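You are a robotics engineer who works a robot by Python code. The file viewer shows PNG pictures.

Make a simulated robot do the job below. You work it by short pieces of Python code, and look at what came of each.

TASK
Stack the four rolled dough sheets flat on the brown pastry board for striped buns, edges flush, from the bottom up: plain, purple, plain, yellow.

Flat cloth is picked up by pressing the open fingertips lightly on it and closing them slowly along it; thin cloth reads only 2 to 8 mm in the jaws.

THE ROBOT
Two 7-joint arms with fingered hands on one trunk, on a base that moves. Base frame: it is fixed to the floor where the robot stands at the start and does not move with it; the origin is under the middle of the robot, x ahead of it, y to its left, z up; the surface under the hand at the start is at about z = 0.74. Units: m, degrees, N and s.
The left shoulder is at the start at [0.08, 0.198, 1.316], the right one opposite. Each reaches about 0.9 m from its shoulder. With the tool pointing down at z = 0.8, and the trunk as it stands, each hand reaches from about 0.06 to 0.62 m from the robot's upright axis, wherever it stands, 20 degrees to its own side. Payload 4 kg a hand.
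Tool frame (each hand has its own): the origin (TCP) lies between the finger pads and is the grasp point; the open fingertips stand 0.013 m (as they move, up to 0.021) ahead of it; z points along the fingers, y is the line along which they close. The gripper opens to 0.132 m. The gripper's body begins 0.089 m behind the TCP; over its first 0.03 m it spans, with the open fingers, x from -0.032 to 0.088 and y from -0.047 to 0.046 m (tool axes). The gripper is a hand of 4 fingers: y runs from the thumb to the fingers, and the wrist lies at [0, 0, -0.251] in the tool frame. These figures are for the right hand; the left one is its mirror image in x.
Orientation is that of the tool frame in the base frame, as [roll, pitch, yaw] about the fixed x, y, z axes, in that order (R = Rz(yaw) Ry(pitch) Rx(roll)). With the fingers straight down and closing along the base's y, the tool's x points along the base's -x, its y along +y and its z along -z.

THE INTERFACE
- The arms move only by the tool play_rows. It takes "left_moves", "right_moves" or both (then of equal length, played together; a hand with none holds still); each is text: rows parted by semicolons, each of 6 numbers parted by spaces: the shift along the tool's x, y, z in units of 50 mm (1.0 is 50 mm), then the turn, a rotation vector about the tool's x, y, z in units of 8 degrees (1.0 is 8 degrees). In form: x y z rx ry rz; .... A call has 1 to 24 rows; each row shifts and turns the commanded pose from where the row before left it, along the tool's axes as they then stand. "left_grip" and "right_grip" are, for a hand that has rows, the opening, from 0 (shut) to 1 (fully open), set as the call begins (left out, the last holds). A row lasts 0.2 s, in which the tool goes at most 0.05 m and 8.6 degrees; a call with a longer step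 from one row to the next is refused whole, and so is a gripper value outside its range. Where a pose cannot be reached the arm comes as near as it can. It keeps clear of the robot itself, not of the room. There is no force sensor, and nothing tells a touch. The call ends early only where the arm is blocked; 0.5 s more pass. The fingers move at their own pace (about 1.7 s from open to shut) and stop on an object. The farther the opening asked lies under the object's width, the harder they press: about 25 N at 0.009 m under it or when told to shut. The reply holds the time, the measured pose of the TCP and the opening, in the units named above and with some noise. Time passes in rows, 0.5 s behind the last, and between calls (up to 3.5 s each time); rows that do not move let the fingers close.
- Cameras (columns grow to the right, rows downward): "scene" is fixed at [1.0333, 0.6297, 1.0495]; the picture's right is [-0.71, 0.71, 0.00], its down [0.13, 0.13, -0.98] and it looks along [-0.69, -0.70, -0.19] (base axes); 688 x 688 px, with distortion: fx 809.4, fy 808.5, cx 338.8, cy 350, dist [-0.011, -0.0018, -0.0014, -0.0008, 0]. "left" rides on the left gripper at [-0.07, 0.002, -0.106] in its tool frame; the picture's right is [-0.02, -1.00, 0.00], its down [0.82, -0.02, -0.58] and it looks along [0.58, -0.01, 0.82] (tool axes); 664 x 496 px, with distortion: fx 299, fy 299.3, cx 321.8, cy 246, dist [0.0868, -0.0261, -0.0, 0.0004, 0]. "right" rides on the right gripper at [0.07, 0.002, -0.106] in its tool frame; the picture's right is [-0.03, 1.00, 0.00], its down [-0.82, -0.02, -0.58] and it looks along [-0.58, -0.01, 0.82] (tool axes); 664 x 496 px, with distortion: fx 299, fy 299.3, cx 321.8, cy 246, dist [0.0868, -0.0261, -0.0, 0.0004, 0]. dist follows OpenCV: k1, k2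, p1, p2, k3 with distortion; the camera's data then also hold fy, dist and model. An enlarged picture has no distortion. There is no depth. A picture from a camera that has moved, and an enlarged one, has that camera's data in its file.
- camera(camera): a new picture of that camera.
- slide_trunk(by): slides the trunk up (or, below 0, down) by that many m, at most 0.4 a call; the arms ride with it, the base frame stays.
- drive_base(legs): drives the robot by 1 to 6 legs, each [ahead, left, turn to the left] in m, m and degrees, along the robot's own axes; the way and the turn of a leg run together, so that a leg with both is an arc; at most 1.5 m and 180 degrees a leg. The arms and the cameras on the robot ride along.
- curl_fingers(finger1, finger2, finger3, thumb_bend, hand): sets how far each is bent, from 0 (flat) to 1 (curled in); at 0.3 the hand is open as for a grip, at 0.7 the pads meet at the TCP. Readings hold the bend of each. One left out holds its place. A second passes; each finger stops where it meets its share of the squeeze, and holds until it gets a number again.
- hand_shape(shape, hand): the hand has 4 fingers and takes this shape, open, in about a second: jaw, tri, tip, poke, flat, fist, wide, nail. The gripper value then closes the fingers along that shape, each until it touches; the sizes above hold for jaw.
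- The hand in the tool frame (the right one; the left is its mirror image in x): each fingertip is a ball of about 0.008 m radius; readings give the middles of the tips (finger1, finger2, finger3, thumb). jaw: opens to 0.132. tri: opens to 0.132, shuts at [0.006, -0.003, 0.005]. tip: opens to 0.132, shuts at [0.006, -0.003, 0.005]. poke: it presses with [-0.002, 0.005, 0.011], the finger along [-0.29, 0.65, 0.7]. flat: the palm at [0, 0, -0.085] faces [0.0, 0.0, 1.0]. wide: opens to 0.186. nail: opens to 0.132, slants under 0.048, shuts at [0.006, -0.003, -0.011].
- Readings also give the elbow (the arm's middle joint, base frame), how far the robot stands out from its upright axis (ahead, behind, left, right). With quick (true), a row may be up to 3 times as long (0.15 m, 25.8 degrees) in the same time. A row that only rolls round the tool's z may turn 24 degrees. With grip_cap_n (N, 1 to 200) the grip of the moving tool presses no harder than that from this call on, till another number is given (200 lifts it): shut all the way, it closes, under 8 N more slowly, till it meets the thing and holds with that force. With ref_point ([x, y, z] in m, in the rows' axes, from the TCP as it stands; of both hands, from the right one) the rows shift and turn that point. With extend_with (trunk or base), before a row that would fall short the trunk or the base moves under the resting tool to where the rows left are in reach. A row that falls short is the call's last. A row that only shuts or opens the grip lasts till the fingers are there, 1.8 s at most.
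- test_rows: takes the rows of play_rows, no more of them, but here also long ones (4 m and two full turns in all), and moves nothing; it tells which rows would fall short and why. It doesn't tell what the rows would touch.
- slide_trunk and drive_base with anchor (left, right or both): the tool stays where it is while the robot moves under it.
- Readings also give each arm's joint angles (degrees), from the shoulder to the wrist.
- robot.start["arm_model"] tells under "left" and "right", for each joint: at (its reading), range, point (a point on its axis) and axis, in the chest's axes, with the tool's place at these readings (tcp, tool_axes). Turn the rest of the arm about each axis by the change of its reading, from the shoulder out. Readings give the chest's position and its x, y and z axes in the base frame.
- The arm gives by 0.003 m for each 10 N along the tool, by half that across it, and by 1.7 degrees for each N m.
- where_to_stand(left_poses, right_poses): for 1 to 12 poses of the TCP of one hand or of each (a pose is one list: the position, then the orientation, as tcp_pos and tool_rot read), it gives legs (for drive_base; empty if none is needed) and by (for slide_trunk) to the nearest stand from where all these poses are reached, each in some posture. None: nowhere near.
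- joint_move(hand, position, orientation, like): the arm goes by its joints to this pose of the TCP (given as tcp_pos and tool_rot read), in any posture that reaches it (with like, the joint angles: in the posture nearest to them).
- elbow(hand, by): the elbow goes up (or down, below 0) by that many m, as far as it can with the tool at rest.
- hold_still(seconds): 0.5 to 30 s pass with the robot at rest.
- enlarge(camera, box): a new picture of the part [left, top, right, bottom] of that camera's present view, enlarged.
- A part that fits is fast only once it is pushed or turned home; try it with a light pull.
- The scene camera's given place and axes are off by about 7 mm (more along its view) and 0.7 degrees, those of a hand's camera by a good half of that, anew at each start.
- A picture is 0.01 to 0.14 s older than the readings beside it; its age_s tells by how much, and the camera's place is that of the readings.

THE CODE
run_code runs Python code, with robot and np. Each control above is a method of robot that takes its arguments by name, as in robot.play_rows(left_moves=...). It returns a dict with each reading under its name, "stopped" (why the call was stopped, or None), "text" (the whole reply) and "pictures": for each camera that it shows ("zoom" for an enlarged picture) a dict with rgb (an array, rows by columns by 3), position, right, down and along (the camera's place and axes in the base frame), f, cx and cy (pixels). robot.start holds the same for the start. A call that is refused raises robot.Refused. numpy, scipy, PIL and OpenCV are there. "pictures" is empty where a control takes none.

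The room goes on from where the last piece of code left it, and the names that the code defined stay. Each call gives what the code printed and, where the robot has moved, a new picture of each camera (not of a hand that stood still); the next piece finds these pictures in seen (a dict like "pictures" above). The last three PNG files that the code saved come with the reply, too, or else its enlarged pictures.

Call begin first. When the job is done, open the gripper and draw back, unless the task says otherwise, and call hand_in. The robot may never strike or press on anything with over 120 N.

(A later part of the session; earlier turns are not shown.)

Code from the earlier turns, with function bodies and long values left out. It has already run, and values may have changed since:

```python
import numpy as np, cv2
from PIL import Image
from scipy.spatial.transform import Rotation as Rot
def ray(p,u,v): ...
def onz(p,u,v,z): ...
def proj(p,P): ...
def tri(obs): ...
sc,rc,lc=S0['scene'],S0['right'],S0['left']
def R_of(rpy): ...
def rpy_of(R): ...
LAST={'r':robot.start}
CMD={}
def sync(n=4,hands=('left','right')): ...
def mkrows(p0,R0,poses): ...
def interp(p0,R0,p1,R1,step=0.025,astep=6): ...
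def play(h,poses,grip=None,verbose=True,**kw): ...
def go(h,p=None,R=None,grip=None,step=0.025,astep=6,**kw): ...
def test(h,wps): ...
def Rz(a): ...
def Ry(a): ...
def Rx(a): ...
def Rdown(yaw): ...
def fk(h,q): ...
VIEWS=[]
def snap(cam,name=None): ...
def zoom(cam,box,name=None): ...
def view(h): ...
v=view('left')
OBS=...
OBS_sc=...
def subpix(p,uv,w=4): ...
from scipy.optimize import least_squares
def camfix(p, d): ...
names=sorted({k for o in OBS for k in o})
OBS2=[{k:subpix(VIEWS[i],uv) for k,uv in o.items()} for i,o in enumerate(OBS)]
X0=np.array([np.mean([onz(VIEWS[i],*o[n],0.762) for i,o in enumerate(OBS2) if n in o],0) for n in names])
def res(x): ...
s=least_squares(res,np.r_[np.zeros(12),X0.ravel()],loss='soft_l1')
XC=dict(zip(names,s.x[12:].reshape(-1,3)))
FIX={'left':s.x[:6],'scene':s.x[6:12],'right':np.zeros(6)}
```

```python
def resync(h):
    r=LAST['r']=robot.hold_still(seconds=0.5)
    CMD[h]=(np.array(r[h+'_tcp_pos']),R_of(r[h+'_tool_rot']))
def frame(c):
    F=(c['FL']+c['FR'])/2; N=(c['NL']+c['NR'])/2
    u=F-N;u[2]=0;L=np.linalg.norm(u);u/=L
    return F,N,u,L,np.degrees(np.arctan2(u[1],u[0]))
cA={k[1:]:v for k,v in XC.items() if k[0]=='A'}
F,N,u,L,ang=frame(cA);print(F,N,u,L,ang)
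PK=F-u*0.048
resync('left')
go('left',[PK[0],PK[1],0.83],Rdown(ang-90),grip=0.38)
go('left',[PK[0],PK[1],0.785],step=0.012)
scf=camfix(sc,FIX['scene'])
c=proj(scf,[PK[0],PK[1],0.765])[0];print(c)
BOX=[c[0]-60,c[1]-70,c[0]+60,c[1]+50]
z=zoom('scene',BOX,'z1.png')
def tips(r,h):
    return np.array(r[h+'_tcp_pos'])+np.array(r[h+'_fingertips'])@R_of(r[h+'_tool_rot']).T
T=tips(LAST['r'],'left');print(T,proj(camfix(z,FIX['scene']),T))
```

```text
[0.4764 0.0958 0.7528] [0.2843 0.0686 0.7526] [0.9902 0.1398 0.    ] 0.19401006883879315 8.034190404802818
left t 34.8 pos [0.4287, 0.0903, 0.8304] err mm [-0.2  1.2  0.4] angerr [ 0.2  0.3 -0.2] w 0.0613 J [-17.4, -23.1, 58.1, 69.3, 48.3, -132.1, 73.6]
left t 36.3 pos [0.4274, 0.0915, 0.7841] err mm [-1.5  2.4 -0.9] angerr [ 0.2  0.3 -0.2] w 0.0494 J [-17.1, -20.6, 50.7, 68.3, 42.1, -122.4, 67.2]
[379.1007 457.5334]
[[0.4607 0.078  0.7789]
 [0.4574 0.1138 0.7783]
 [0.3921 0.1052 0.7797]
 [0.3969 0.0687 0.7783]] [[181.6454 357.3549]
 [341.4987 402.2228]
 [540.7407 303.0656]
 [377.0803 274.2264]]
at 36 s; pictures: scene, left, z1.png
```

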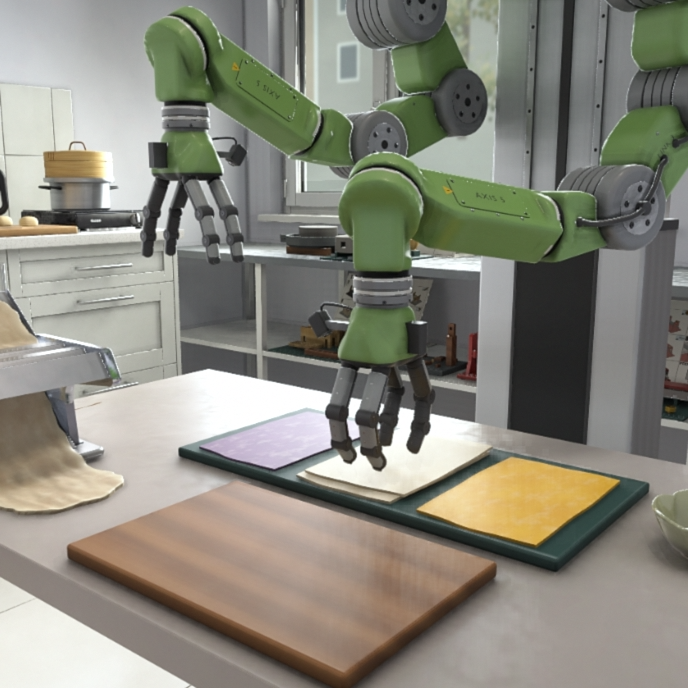

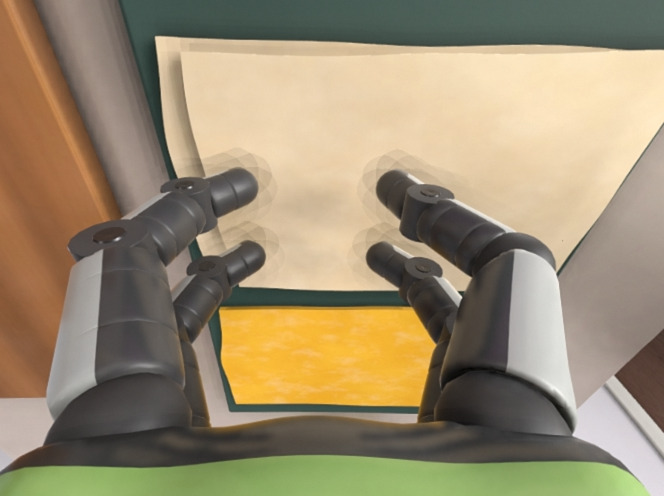

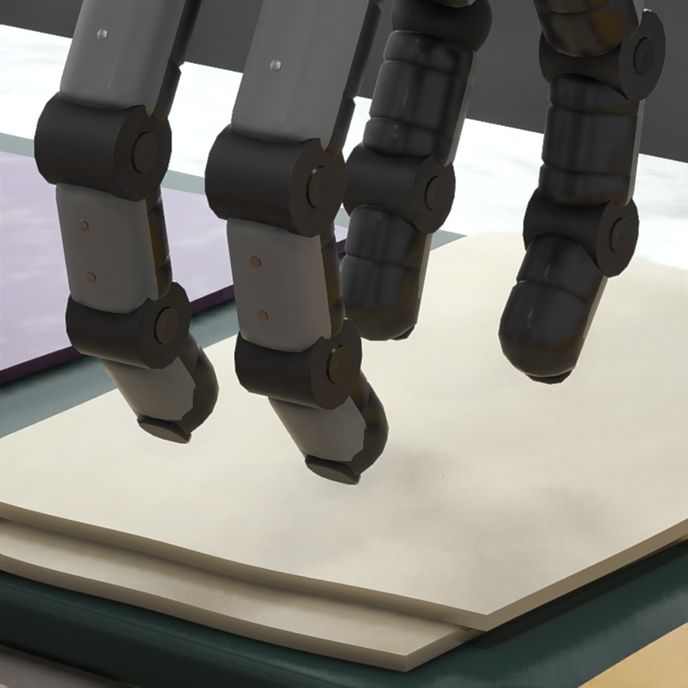

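```python
def gray(p): return cv2.cvtColor(p['rgb'],cv2.COLOR_RGB2GRAY).astype(np.float32)
def track(g0,box,g1):
    x0,y0,x1,y1=box
    m=cv2.matchTemplate(g1,g0[y0:y1,x0:x1],cv2.TM_CCOEFF_NORMED)
    _,s,_,l=cv2.minMaxLoc(m); return l[0]-x0,l[1]-y0,round(s,2)
g0=gray(z)
zz=0.785
p=CMD['left'][0].copy()
for zz in [0.779,0.776,0.774,0.773,0.772,0.771,0.770]:
    r=go('left',[p[0],p[1],zz],verbose=False)
    z1=zoom('scene',BOX,'z1.png');g1=gray(z1)
    print(zz,r['left_tcp_pos'],np.round(np.array(r['left_fingertips'])[:,2]*1000,1),r['left_grip_width'],track(g0,(265,390,390,470),g1),track(g0,(495,260,600,370),g1),track(g0,(205,130,350,240),g1))
```

```text
0.779 [0.4266, 0.0904, 0.7778] [5.  5.7 4.6 5.9] 0.0494 (-3, 39, 0.98) (-3, 37, 1.0) (-3, 41, 0.92)
0.776 [0.4265, 0.0911, 0.7741] [5.  5.7 4.6 5.9] 0.0494 (-2, 54, 0.98) (-3, 51, 0.99) (-2, 56, 0.92)
0.774 [0.4249, 0.0908, 0.7719] [5.  5.7 4.6 5.9] 0.0494 (-1, 58, 0.98) (-1, 55, 1.0) (0, 60, 0.88)
0.773 [0.427, 0.0899, 0.7726] [5.  5.7 4.6 5.9] 0.0494 (-6, 65, 0.98) (-7, 62, 0.99) (-6, 67, 0.84)
0.772 [0.4266, 0.0902, 0.7722] [5.1 5.7 4.9 4.8] 0.0497 (-5, 67, 0.98) (-4, 64, 0.99) (-3, 68, 0.81)
0.771 [0.4274, 0.0903, 0.7705] [5.1 5.7 4.7 4.8] 0.0514 (-5, 68, 0.98) (-5, 66, 0.99) (-176, 33, 0.8)
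0.77 [0.4271, 0.0902, 0.7708] [5.1 5.9 4.7 4.8] 0.0498 (-174, 25, 0.97) (-5, 66, 0.99) (-174, 31, 0.81)
at 40 s; pictures: scene, left, z1.png
```

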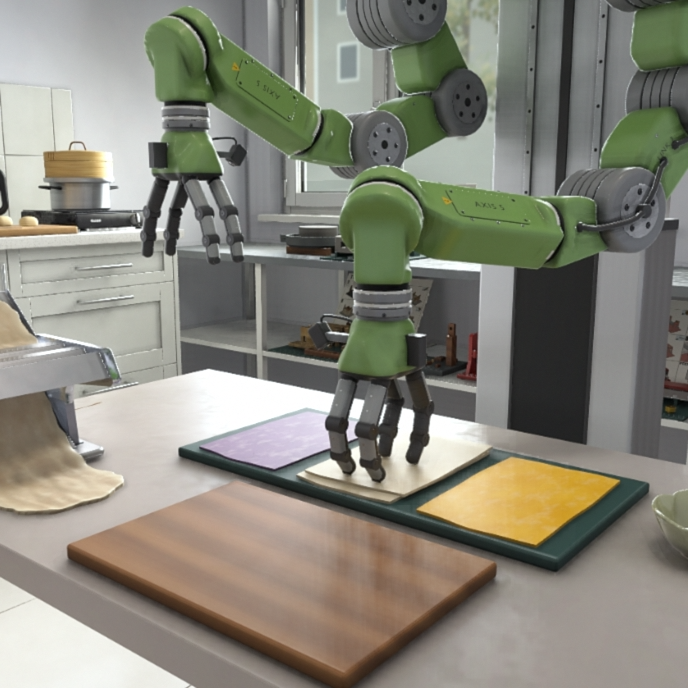

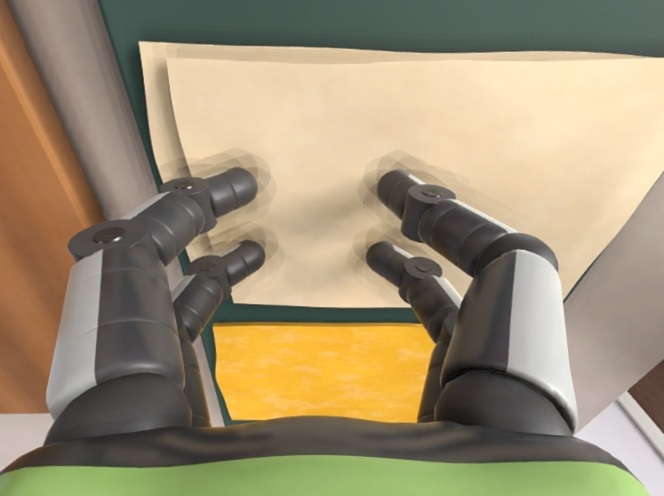

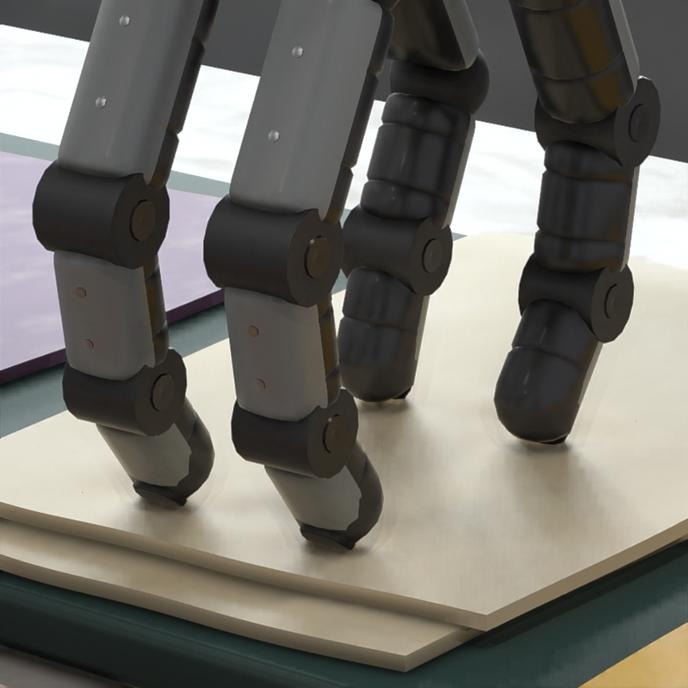

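```python
go('left',[p[0],p[1],0.771])
BOX2=[285,385,455,525]
for i,g in enumerate([0.35,0.32,0.29,0.26]):
    r=go('left',grip=g,grip_cap_n=10,verbose=False)
    print(g,r['left_tcp_pos'],r['left_grip_width'],r['left_fingertips'])
    if i in(1,3): zoom('scene',BOX2,'z%d.png'%i)
```

```text
left t 40.5 pos [0.427, 0.0904, 0.771] err mm [-1.9  1.3  0. ] angerr [ 0.3  0.  -0.2] w 0.0497 J [-17.3, -20.0, 48.8, 67.8, 40.3, -119.3, 65.6]
0.35 [0.4264, 0.0919, 0.77] 0.0374 [[-0.0188, 0.0239, 0.004], [0.018, 0.0239, 0.0039], [0.0182, -0.0239, 0.005], [-0.0176, -0.0264, 0.0055]]
0.32 [0.4264, 0.0919, 0.7703] 0.0314 [[-0.0182, 0.0178, 0.0043], [0.0178, 0.018, 0.0042], [0.0173, -0.0179, 0.0038], [-0.0173, -0.0223, 0.0037]]
0.29 [0.4267, 0.091, 0.7709] 0.0322 [[-0.0182, 0.0196, 0.0042], [0.0179, 0.0192, 0.004], [0.018, -0.0205, 0.0039], [-0.0175, -0.0222, 0.0034]]
0.26 [0.4265, 0.0916, 0.7719] 0.0325 [[-0.0175, 0.0231, 0.0049], [0.018, 0.0222, 0.0048], [0.0182, -0.0234, 0.0041], [-0.0179, -0.0244, 0.0047]]
at 44 s; pictures: scene, left, z1.png, z3.png
```

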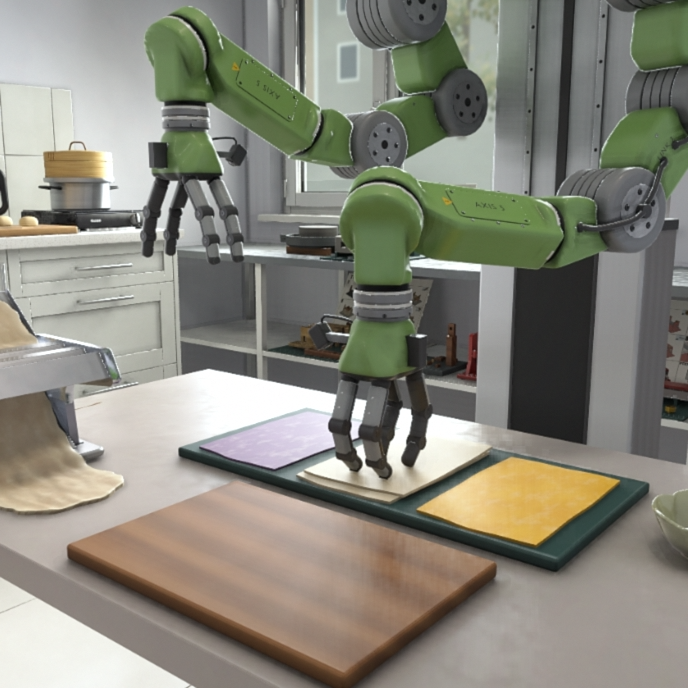

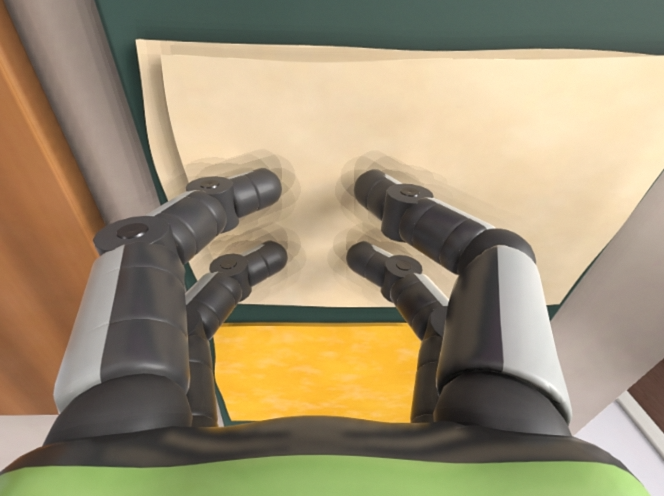

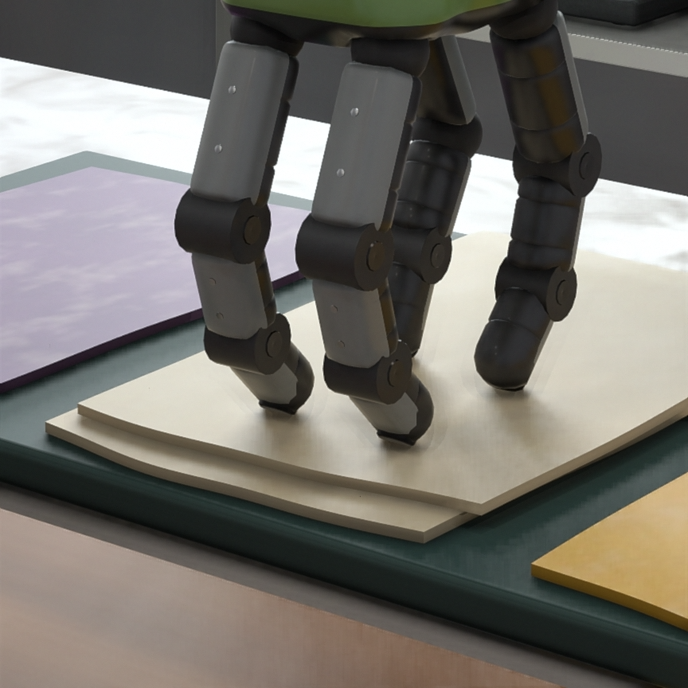

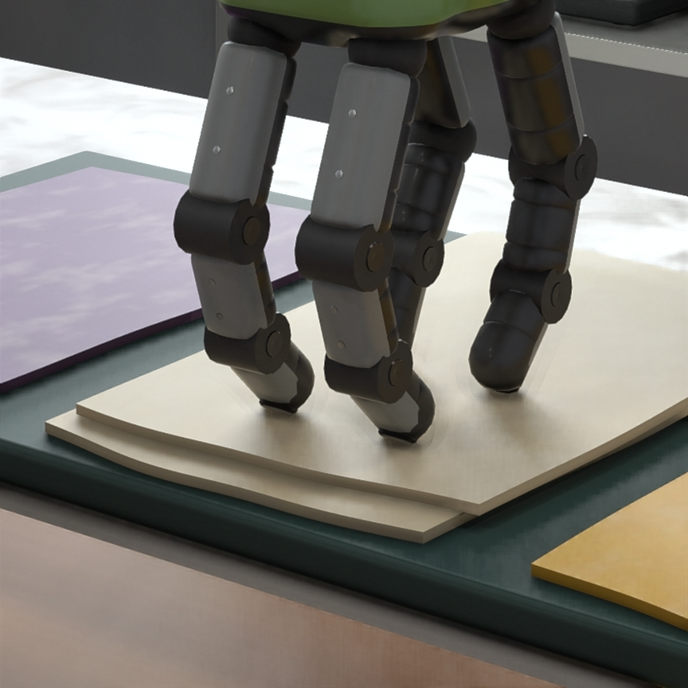

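```python
go('left',[p[0],p[1],0.79])
PK=F-u*0.068+np.array([0.002,-0.001,0])
go('left',[PK[0],PK[1],0.79],grip=0.72,grip_cap_n=200)
r=go('left',[PK[0],PK[1],0.778]);print(r['left_fingertips'])
r=go('left',[PK[0],PK[1],0.7705],step=0.003);print(r['left_fingertips'])
BOX2=[285,375,475,525]
zoom('scene',BOX2,'z0.png')
for i,g in enumerate([0.66,0.60]):
    r=go('left',grip=g,verbose=False)
    print(g,r['left_tcp_pos'],r['left_grip_width'],r['left_fingertips'])
    zoom('scene',BOX2,'z%d.png'%(i+1))
```

```text
left t 44.9 pos [0.4276, 0.0909, 0.7879] err mm [-1.3  1.8 -2.1] angerr [ 0.3  0.2 -0.2] w 0.036 J [-17.2, -20.6, 50.7, 69.5, 43.2, -124.3, 68.4]
left t 45.7 pos [0.4108, 0.089, 0.789] err mm [-0.3  3.7 -1. ] angerr [ 0.3  0.3 -0.2] w 0.0876 J [-18.6, -24.6, 52.7, 71.1, 42.8, -123.6, 69.3]
left t 46.4 pos [0.4097, 0.089, 0.7779] err mm [-1.4  3.7 -0.1] angerr [ 0.3  0.5 -0.2] w 0.0931 J [-18.6, -23.8, 50.9, 70.5, 41.4, -121.2, 67.9]
[[-0.0183, 0.0553, 0.0047], [0.0183, 0.0551, 0.0049], [0.0183, -0.0549, 0.0048], [-0.0178, -0.0552, 0.0044]]
left t 47.4 pos [0.4086, 0.0872, 0.7707] err mm [-2.5  1.9  0.2] angerr [ 0.3  0.2 -0. ] w 0.0932 J [-18.7, -23.6, 49.8, 70.4, 40.3, -119.3, 67.1]
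[[-0.0174, 0.0564, 0.0054], [0.0183, 0.0551, 0.0049], [0.0183, -0.0549, 0.0048], [-0.0178, -0.0552, 0.0044]]
0.66 [0.4083, 0.0875, 0.7706] 0.0408 [[-0.0184, 0.0238, 0.0029], [0.0179, 0.0239, 0.003], [0.018, -0.0227, 0.0032], [-0.0181, -0.0275, 0.0041]]
0.6 [0.4091, 0.0878, 0.7712] 0.0832 [[-0.0179, 0.048, 0.0051], [0.0178, 0.0474, 0.0043], [0.018, -0.0476, 0.0053], [-0.0178, -0.0462, 0.0049]]
at 50 s; pictures: scene, left, z0.png, z1.png, z2.png
```

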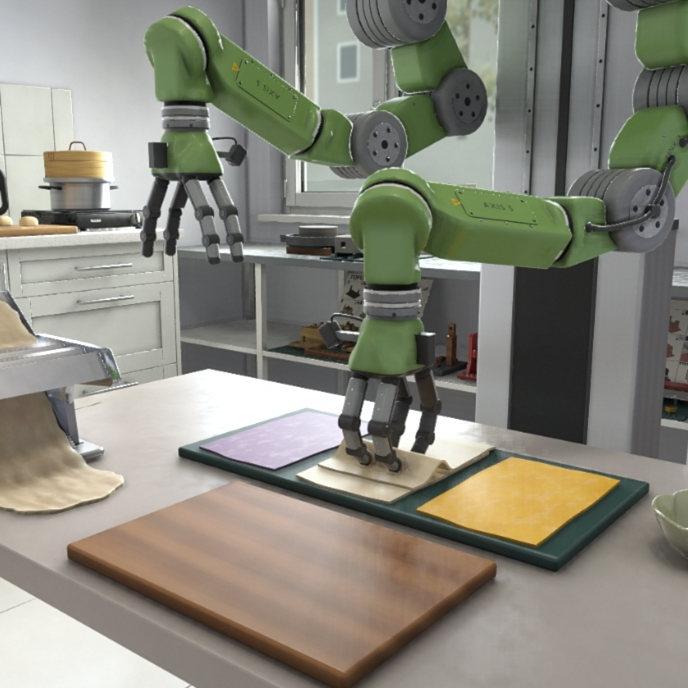

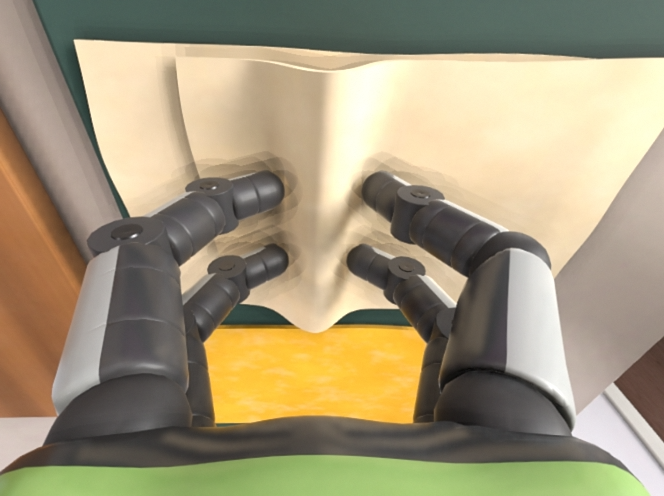

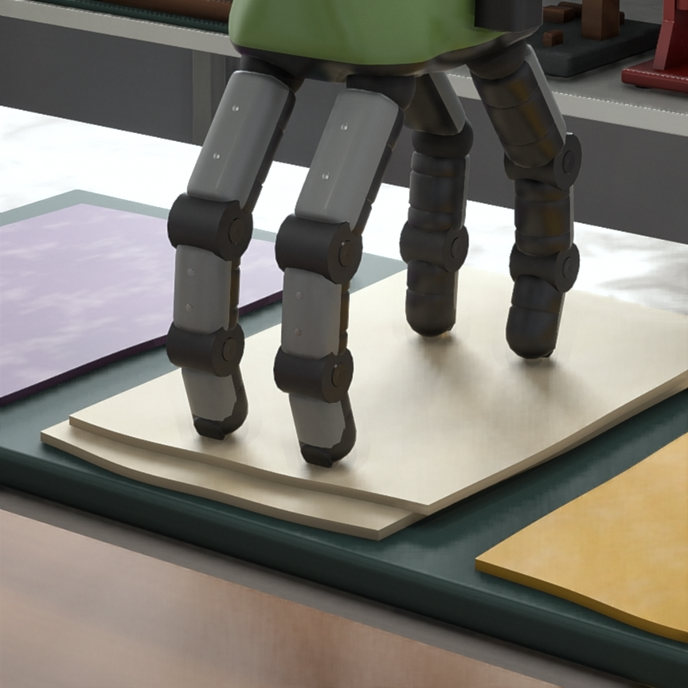

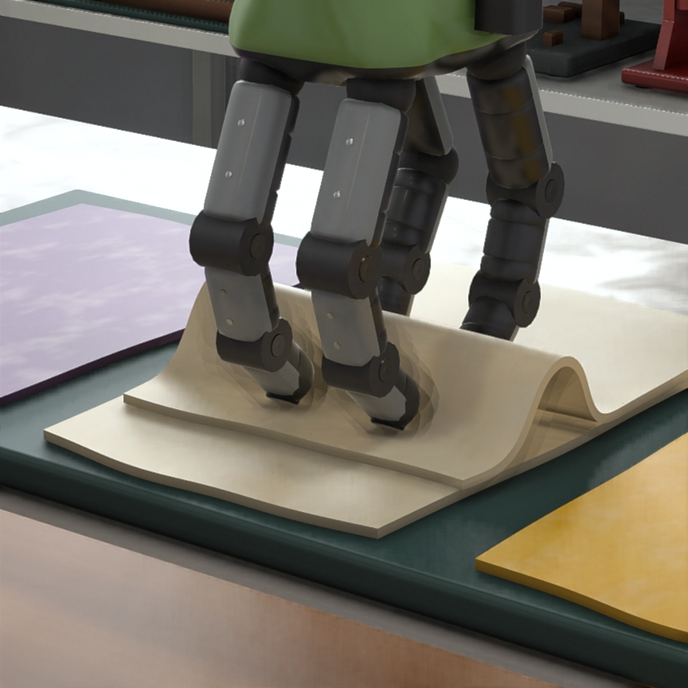

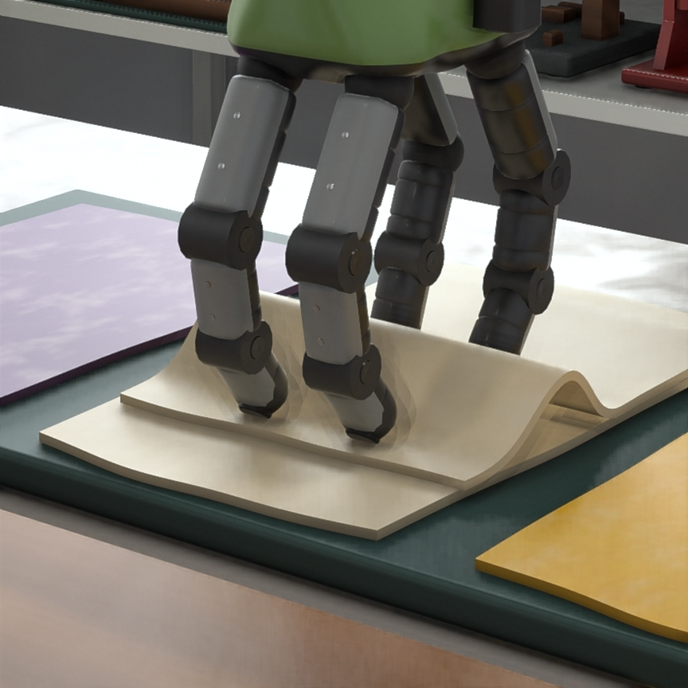

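```python
r=go('left',grip=0.0,grip_cap_n=12);print(r['left_fingertips'])
r=robot.hold_still(seconds=1.0);print(r['left_grip_width'],r['left_fingertips'],r['left_tcp_pos'])
zoom('scene',BOX2,'z1.png')
```

```text
left t 51.4 pos [0.408, 0.0872, 0.7698] err mm [-3.1  1.9 -0.7] angerr [ 0.3  0.3 -0.2] w 0.0161 J [-18.7, -23.6, 49.7, 70.3, 40.3, -119.3, 67.0]
[[-0.0187, 0.0084, 0.0018], [0.0182, 0.0091, 0.0022], [0.018, -0.0098, 0.0016], [-0.0172, -0.0108, 0.0034]]
0.0089 [[-0.018, 0.0087, 0.0038], [0.0176, 0.0083, 0.0028], [0.0178, -0.0091, 0.0029], [-0.0188, -0.0101, 0.004]] [0.4079, 0.0872, 0.7703]
at 52 s; pictures: scene, left, z1.png
```

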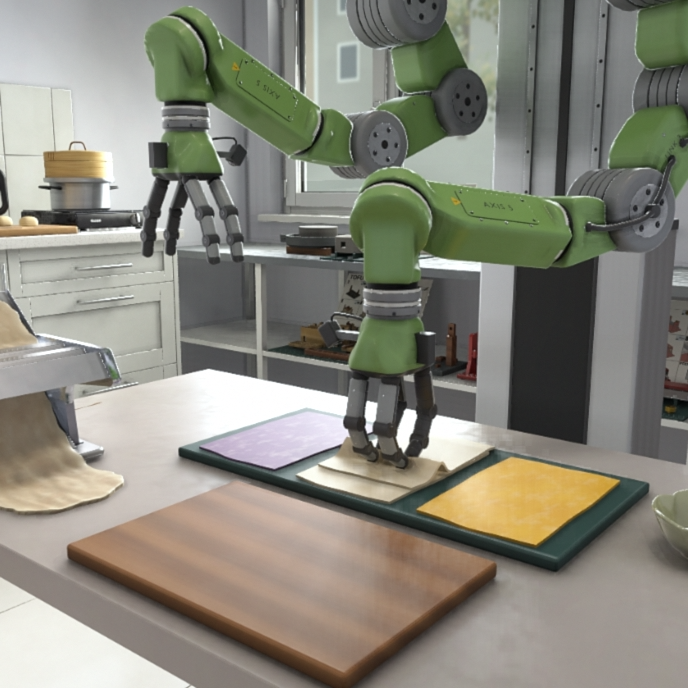

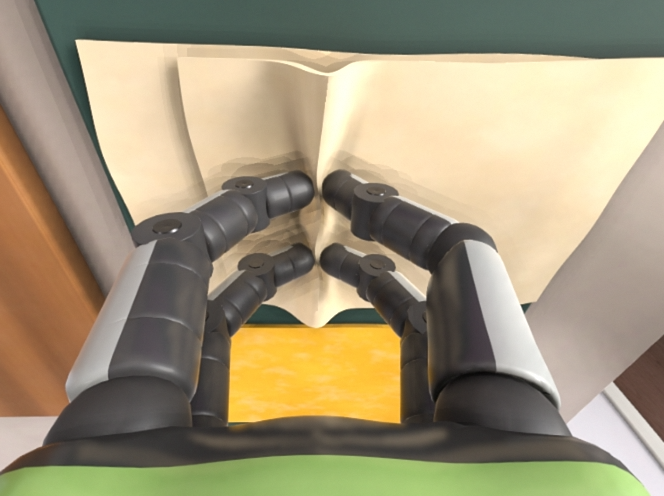

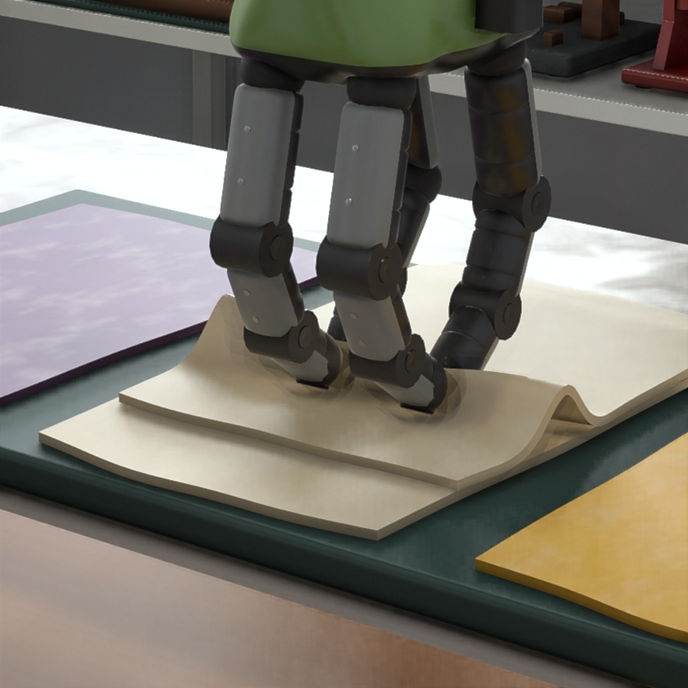

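```python
p=CMD['left'][0].copy()
r=go('left',p+[0,0,0.012],step=0.002);print(r['left_fingertips'])
BOX2=[285,350,505,525]
zoom('scene',BOX2,'z1.png')
r=go('left',p+[0,0,0.035],step=0.004);print(r['left_fingertips'])
zoom('scene',BOX2,'z2.png')
```

```text
left t 54.2 pos [0.4084, 0.0855, 0.7801] err mm [-2.7  0.2 -2.4] angerr [ 0.3  0.3 -0.2] w 0.0074 J [-18.9, -24.1, 51.5, 70.5, 41.5, -121.4, 68.4]
[[-0.0179, 0.0085, 0.0029], [0.0177, 0.0078, 0.0043], [0.0182, -0.0102, 0.0044], [-0.0191, -0.0104, 0.0051]]
left t 55.7 pos [0.4098, 0.0868, 0.8034] err mm [-1.3  1.5 -2.1] angerr [ 0.3  0.2 -0.2] w 0.0074 J [-18.9, -25.8, 55.6, 71.0, 44.4, -126.2, 71.2]
[[-0.0179, 0.0085, 0.0029], [0.0177, 0.0078, 0.0043], [0.0182, -0.0102, 0.0044], [-0.0191, -0.0104, 0.0051]]
at 56 s; pictures: scene, left, z1.png, z2.png
```

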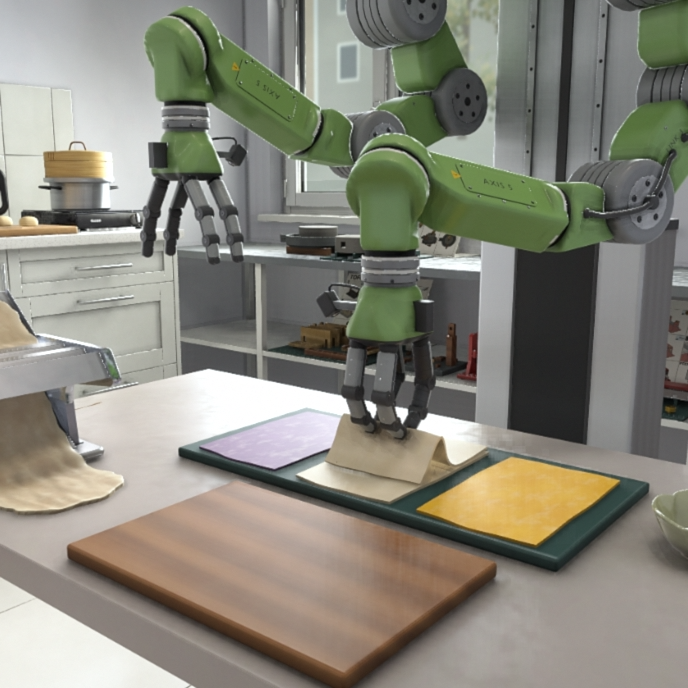

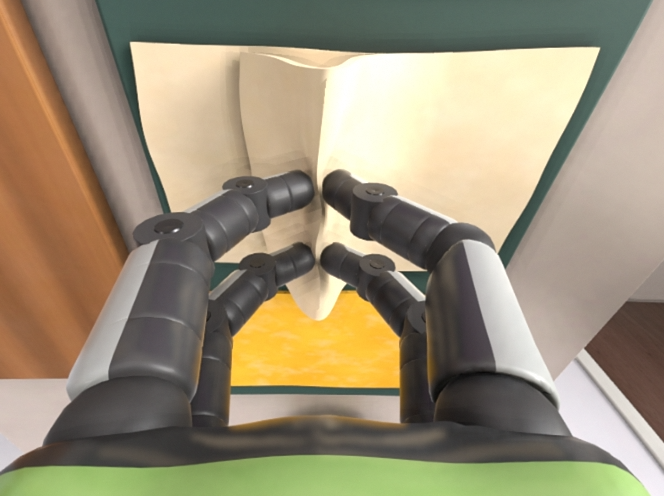

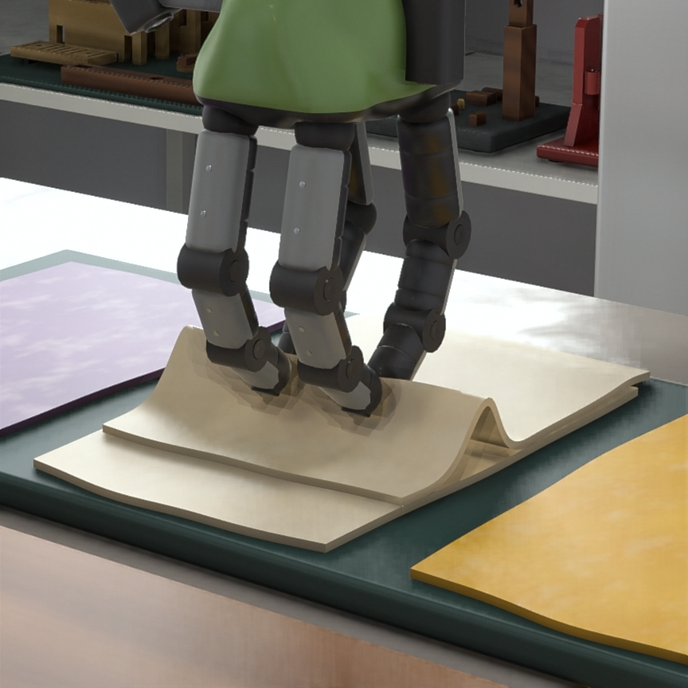

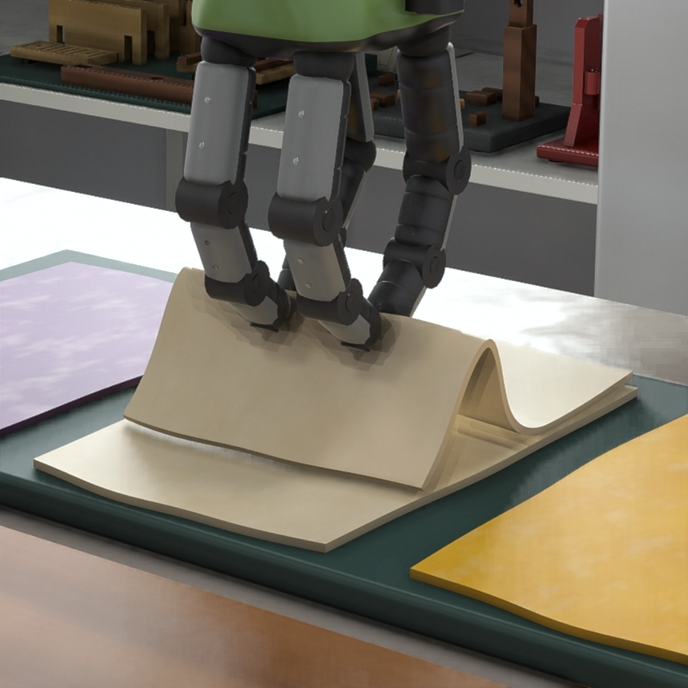

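```python
DZ=0.0055
# fold the height correction into the camera fixes
def cf(p,cam):
    q=camfix(p,FIX[cam]); 
    if cam!='right': q['position']=q['position']+np.array([0,0,DZ])
    return q
V=[cf(v,'left') for v in VIEWS]; S=cf(sc,'scene')
print(tri([(S,237,480),(V[1],563,70),(V[2],436,72),(V[5],178,110)]))
print(tri([(S,495,562),(V[0],300,78),(V[1],168,112),(V[2],8,107),(V[4],258,267),(V[5],282,347)]))
for zb in (0.752,0.756): print(np.array([onz(S,a,b,zb) for a,b in [(237,480),(68,546),(345,675),(495,562)]]))
r=go('left',p+[0.0,0,0.10],step=0.008)
r=go('left',p+[0.02,0,0.16],step=0.008);print(r['left_fingertips'])
zoom('scene',[270,280,510,520],'z1.png')
```

```text
(array([ 0.5472, -0.0021,  0.7523]), [np.float64(0.00037824253918291255), np.float64(0.0011606493406644926), np.float64(0.0005855827306248262), np.float64(0.0015248195941242697)])
(array([0.5179, 0.2948, 0.7527]), [np.float64(0.0006658377799525943), np.float64(0.001171575763530895), np.float64(0.0007261911875786684), np.float64(0.0009599290310688236), np.float64(0.001145720482765938), np.float64(0.0013802597912704838)])
[[ 0.5459 -0.0032  0.752 ]
 [ 0.7454  0.0205  0.752 ]
 [ 0.7124  0.315   0.752 ]
 [ 0.5153  0.2931  0.752 ]]
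[[0.5525 0.0053 0.756 ]
 [0.7494 0.0287 0.756 ]
 [0.7168 0.3192 0.756 ]
 [0.5223 0.2976 0.756 ]]
left t 58.1 pos [0.4079, 0.0861, 0.8683] err mm [-3.2  0.8 -2.2] angerr [ 0.3  0.3 -0.2] w 0.0074 J [-18.8, -31.2, 69.3, 70.2, 53.4, -139.4, 80.1]
left t 60.3 pos [0.4285, 0.0883, 0.9286] err mm [-2.6  3.  -1.9] angerr [ 0.4  0.4 -0.2] w 0.0074 J [-17.6, -30.0, 81.9, 61.1, 61.3, -149.6, 86.9]
[[-0.0179, 0.0085, 0.0029], [0.0177, 0.0078, 0.0043], [0.0182, -0.0102, 0.0044], [-0.0191, -0.0104, 0.0051]]
at 61 s; pictures: scene, left, z1.png
```

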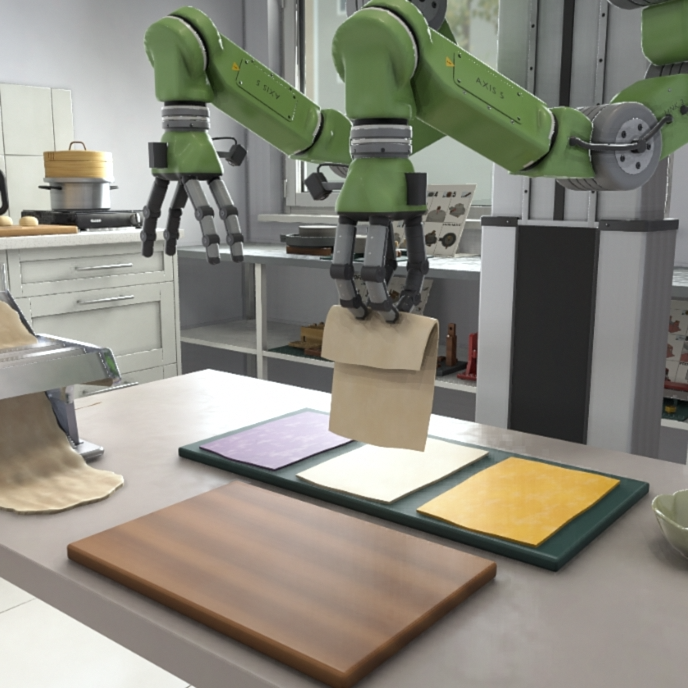

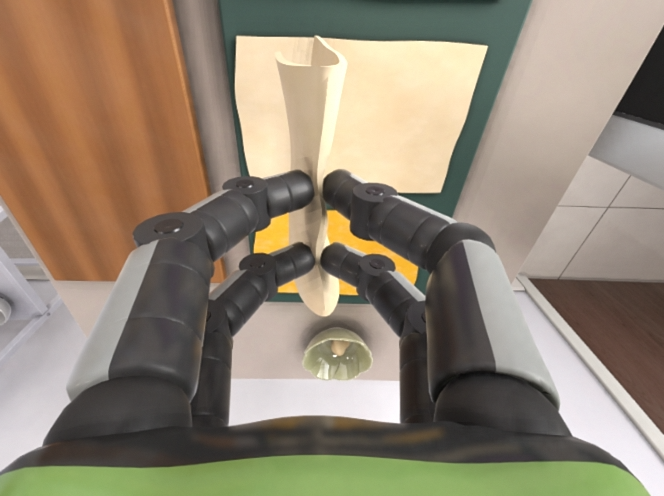

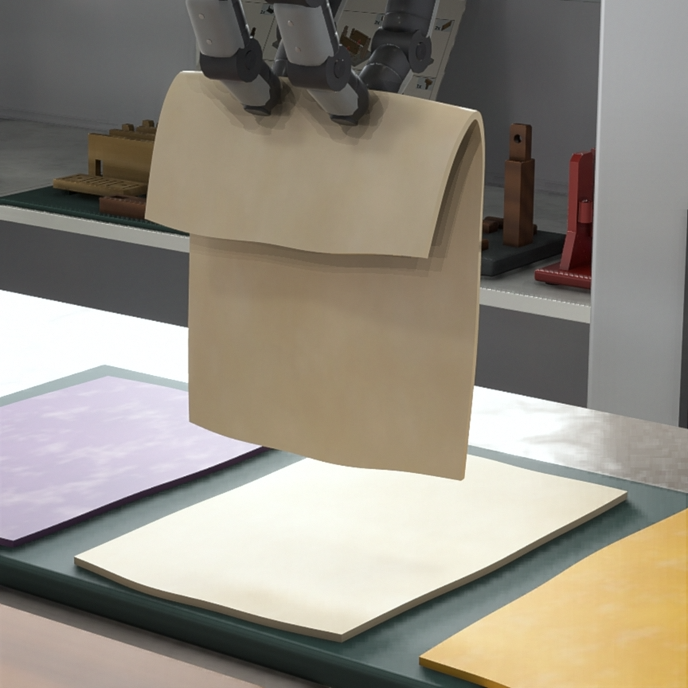

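```python
ZB=0.7525
C=np.array([0.625,0.157,0]); YAW=6.0
e=Rz(YAW)@np.array([0,1.,0]); n=Rz(YAW)@np.array([1.,0,0])
def P(s,z,t=0): return C+e*s+n*t+np.array([0,0,z])
test('left',[(P(-0.10,0.92),Rdown(YAW)),(P(-0.10,0.885),Rdown(YAW)),(P(0.0,0.82),Rdown(YAW)),(P(0.03,0.766),Rdown(YAW))])
resync('left')
r=go('left',[0.52,0.08,0.92],Rdown(-40),step=0.01,astep=3.5)
r=go('left',P(-0.10,0.91),Rdown(YAW),step=0.01,astep=3.5);print(r['text'])
zoom('scene',[90,280,390,580],'z1.png')
```

```text
every row is in reach
left fingertips at the last pose, as now bent (base frame): [[0.636, 0.198, 0.761], [0.601, 0.194, 0.76], [0.602, 0.176, 0.76], [0.639, 0.18, 0.759]]
left t 67.8 pos [0.5209, 0.0791, 0.9207] err mm [ 0.9 -0.9  0.7] angerr [-0.3 -0.1 -0. ] w 0.0073 J [-14.9, -6.3, 74.7, 38.5, 51.0, -135.5, 115.7]
left t 71.3 pos [0.6395, 0.0572, 0.9122] err mm [ 4.  -0.3  2.2] angerr [-0.3 -0.   0.3] w 0.0068 J [-13.9, 34.1, 44.9, 15.7, 38.9, -115.9, 148.8]
t: 71.3
left_tcp_pos: [0.6395, 0.0572, 0.9122]
left_tool_rot: [-179.7, 0.0, -173.7]
left_grip_width: 0.0068
left_shape: jaw
left_bend: [0.71, 0.71, 0.7, 0.68]
left_fingertips: [[-0.0179, 0.0085, 0.0029], [0.0187, 0.0076, 0.0028], [0.0183, -0.0091, 0.0038], [-0.0179, -0.0088, 0.0032]]
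left_joint angles: [-13.9, 34.1, 44.9, 15.7, 38.9, -115.9, 148.8]
left_elbow: [0.3366, 0.1322, 1.1765]
right_tcp_pos: [0.4205, -0.2518, 0.9694]
right_tool_rot: [180.0, -0.1, 179.9]
right_grip_width: 0.1319
right_shape: jaw
right_bend: [0.3, 0.3, 0.3, 0.3]
right_fingertips: [[0.0184, 0.0744, 0.0053], [-0.0184, 0.0741, 0.0047], [-0.0183, -0.0739, 0.0055], [0.0176, -0.0746, 0.0055]]
right_joint angles: [9.1, -37.4, 92.1, 63.4, 106.0, 163.7, 6.9]
right_elbow: [0.1353, -0.204, 1.1123]
left joints allow a turn about the tool's z of: [330.0, -20.0]
trunk travel left (down, up): [-0.725, 0.115]
robot x, y, heading: [-0.0022, -0.0015, 0.2]
stands out: [0.734, 0.275, 0.279, 0.335]
chest position: [0.004, -0.0009, 1.312]
chest axes: [[1.0, 0.0, -0.0028], [0.0, 1.0, 0.0006], [0.0028, -0.0006, 1.0]]
at 72 s; pictures: scene, left, z1.png
```

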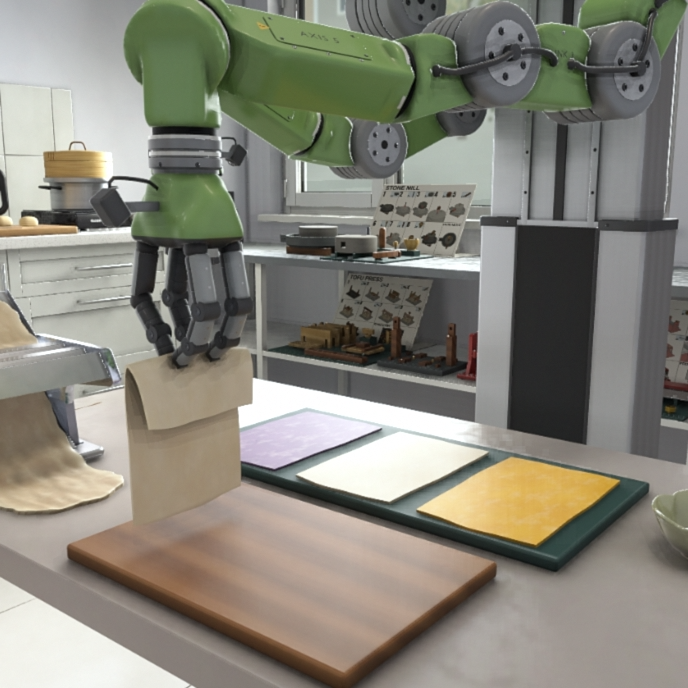

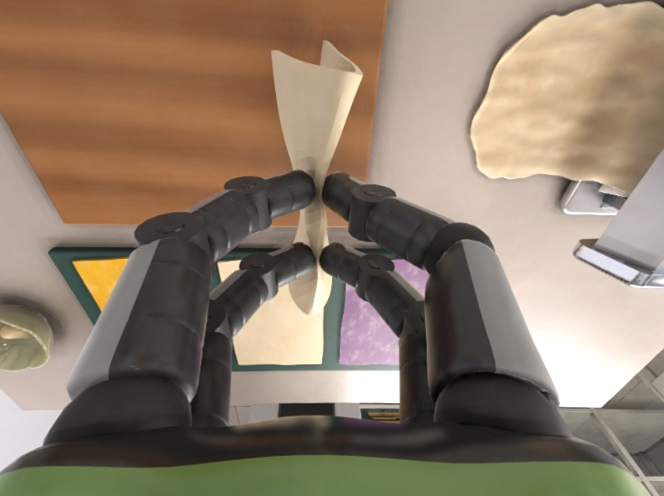

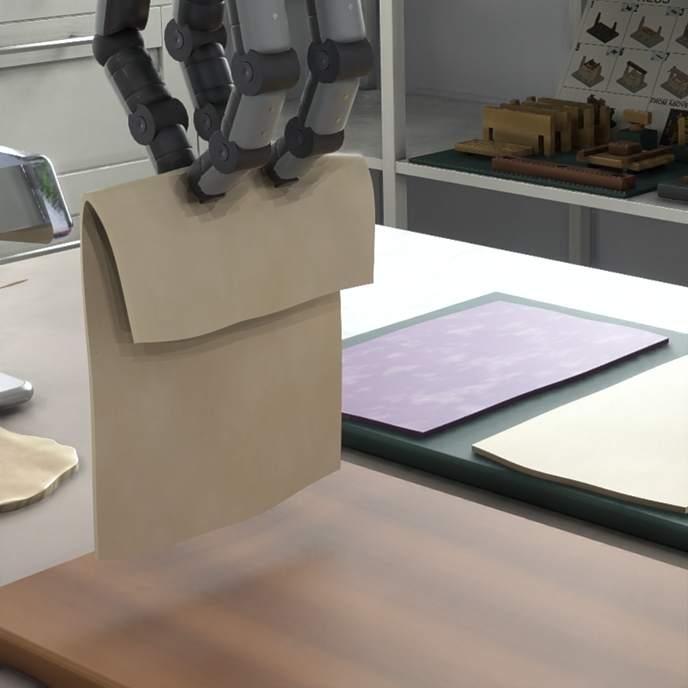

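```python
OFF=np.array([-0.003,0,-0.002])  # commanded minus read
def path(h,pts,R,step=0.008):
    p0,R0=CMD[h];poses=[]
    for q in pts:
        poses+=interp(p0,R0,np.array(q),R,step); p0,R0=poses[-1]
    return poses
RP=Rdown(YAW)
r=play('left',path('left',[P(s_,z_)+OFF for s_,z_ in [(-0.105,0.893),(-0.095,0.885),(-0.075,0.872),(-0.045,0.851),(-0.015,0.828),(0.012,0.812)]],RP))
print(r['left_fingertips'])
BOX3=[130,380,450,660]
zoom('scene',BOX3,'z1.png')
```

```text
left t 78.7 pos [0.6218, 0.17, 0.8113] err mm [1.1 1.1 1.3] angerr [-0.4 -0.1  0.2] w 0.0068 J [-2.7, 24.7, 40.1, 21.4, 32.9, -103.9, 131.4]
[[-0.0179, 0.0085, 0.0029], [0.0187, 0.0076, 0.0028], [0.0183, -0.0091, 0.0038], [-0.0179, -0.0088, 0.0032]]
at 79 s; pictures: scene, left, z1.png
```

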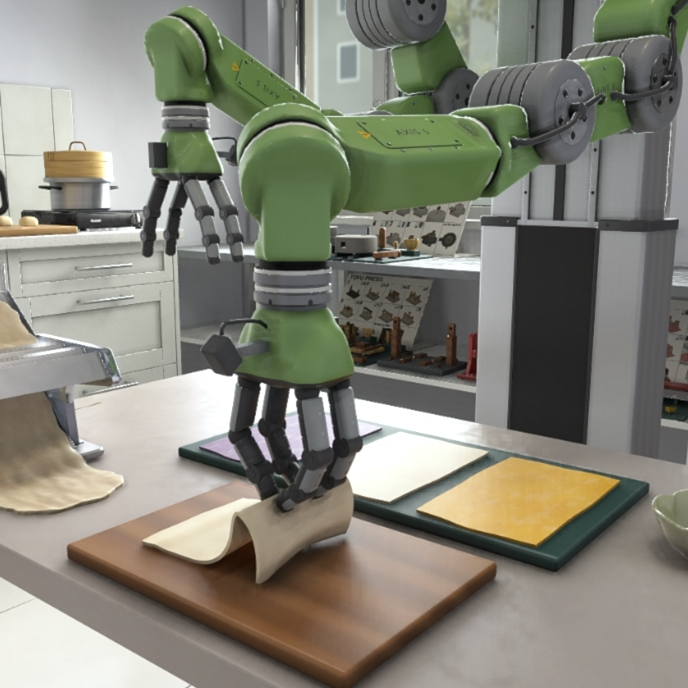

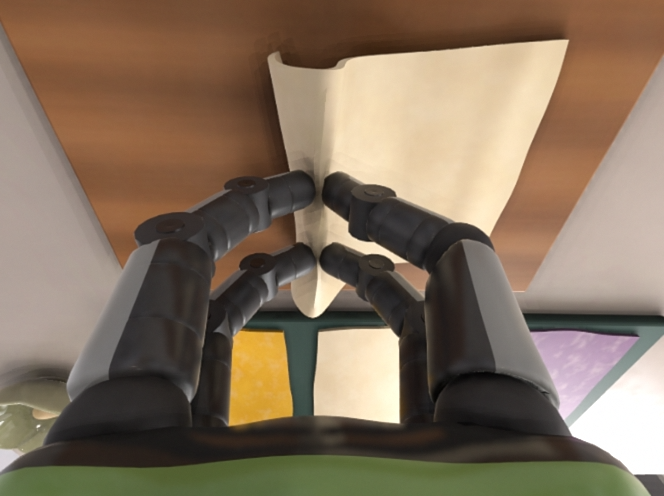

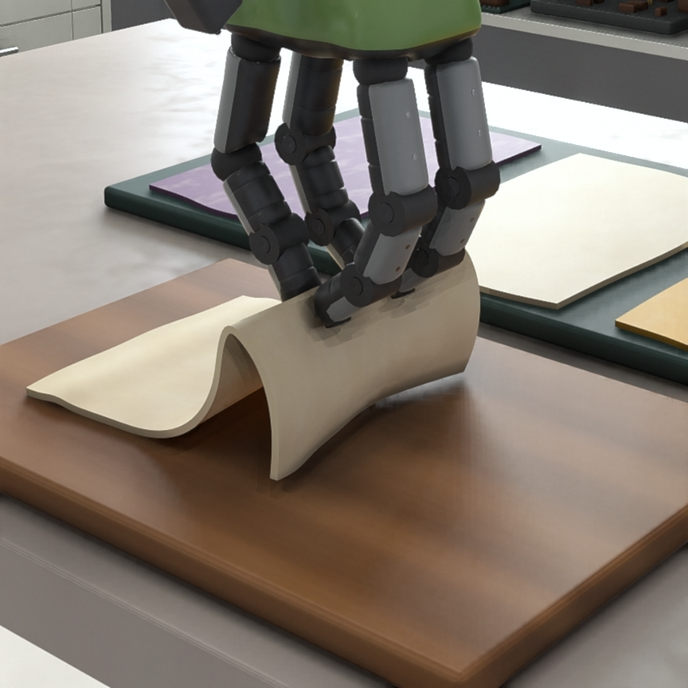

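```python
r=play('left',path('left',[P(s_,z_)+OFF for s_,z_ in [(0.012,0.823),(0.016,0.823)]],RP,step=0.005))
zoom('scene',BOX3,'z1.png')
r=play('left',path('left',[P(s_,z_)+OFF for s_,z_ in [(0.016,0.814),(0.006,0.809),(-0.004,0.802)]],RP,step=0.004))
zoom('scene',BOX3,'z2.png')
```

```text
left t 80.1 pos [0.623, 0.1746, 0.8219] err mm [2.7 1.7 0.9] angerr [-0.4 -0.1  0.2] w 0.0068 J [-2.3, 23.5, 42.8, 21.6, 33.9, -106.0, 132.1]
left t 83.2 pos [0.6233, 0.1537, 0.8003] err mm [0.9 0.7 0.3] angerr [-0.4 -0.1  0.2] w 0.0068 J [-4.5, 26.6, 37.1, 21.1, 32.0, -101.9, 132.3]
at 83 s; pictures: scene, left, z1.png, z2.png
```

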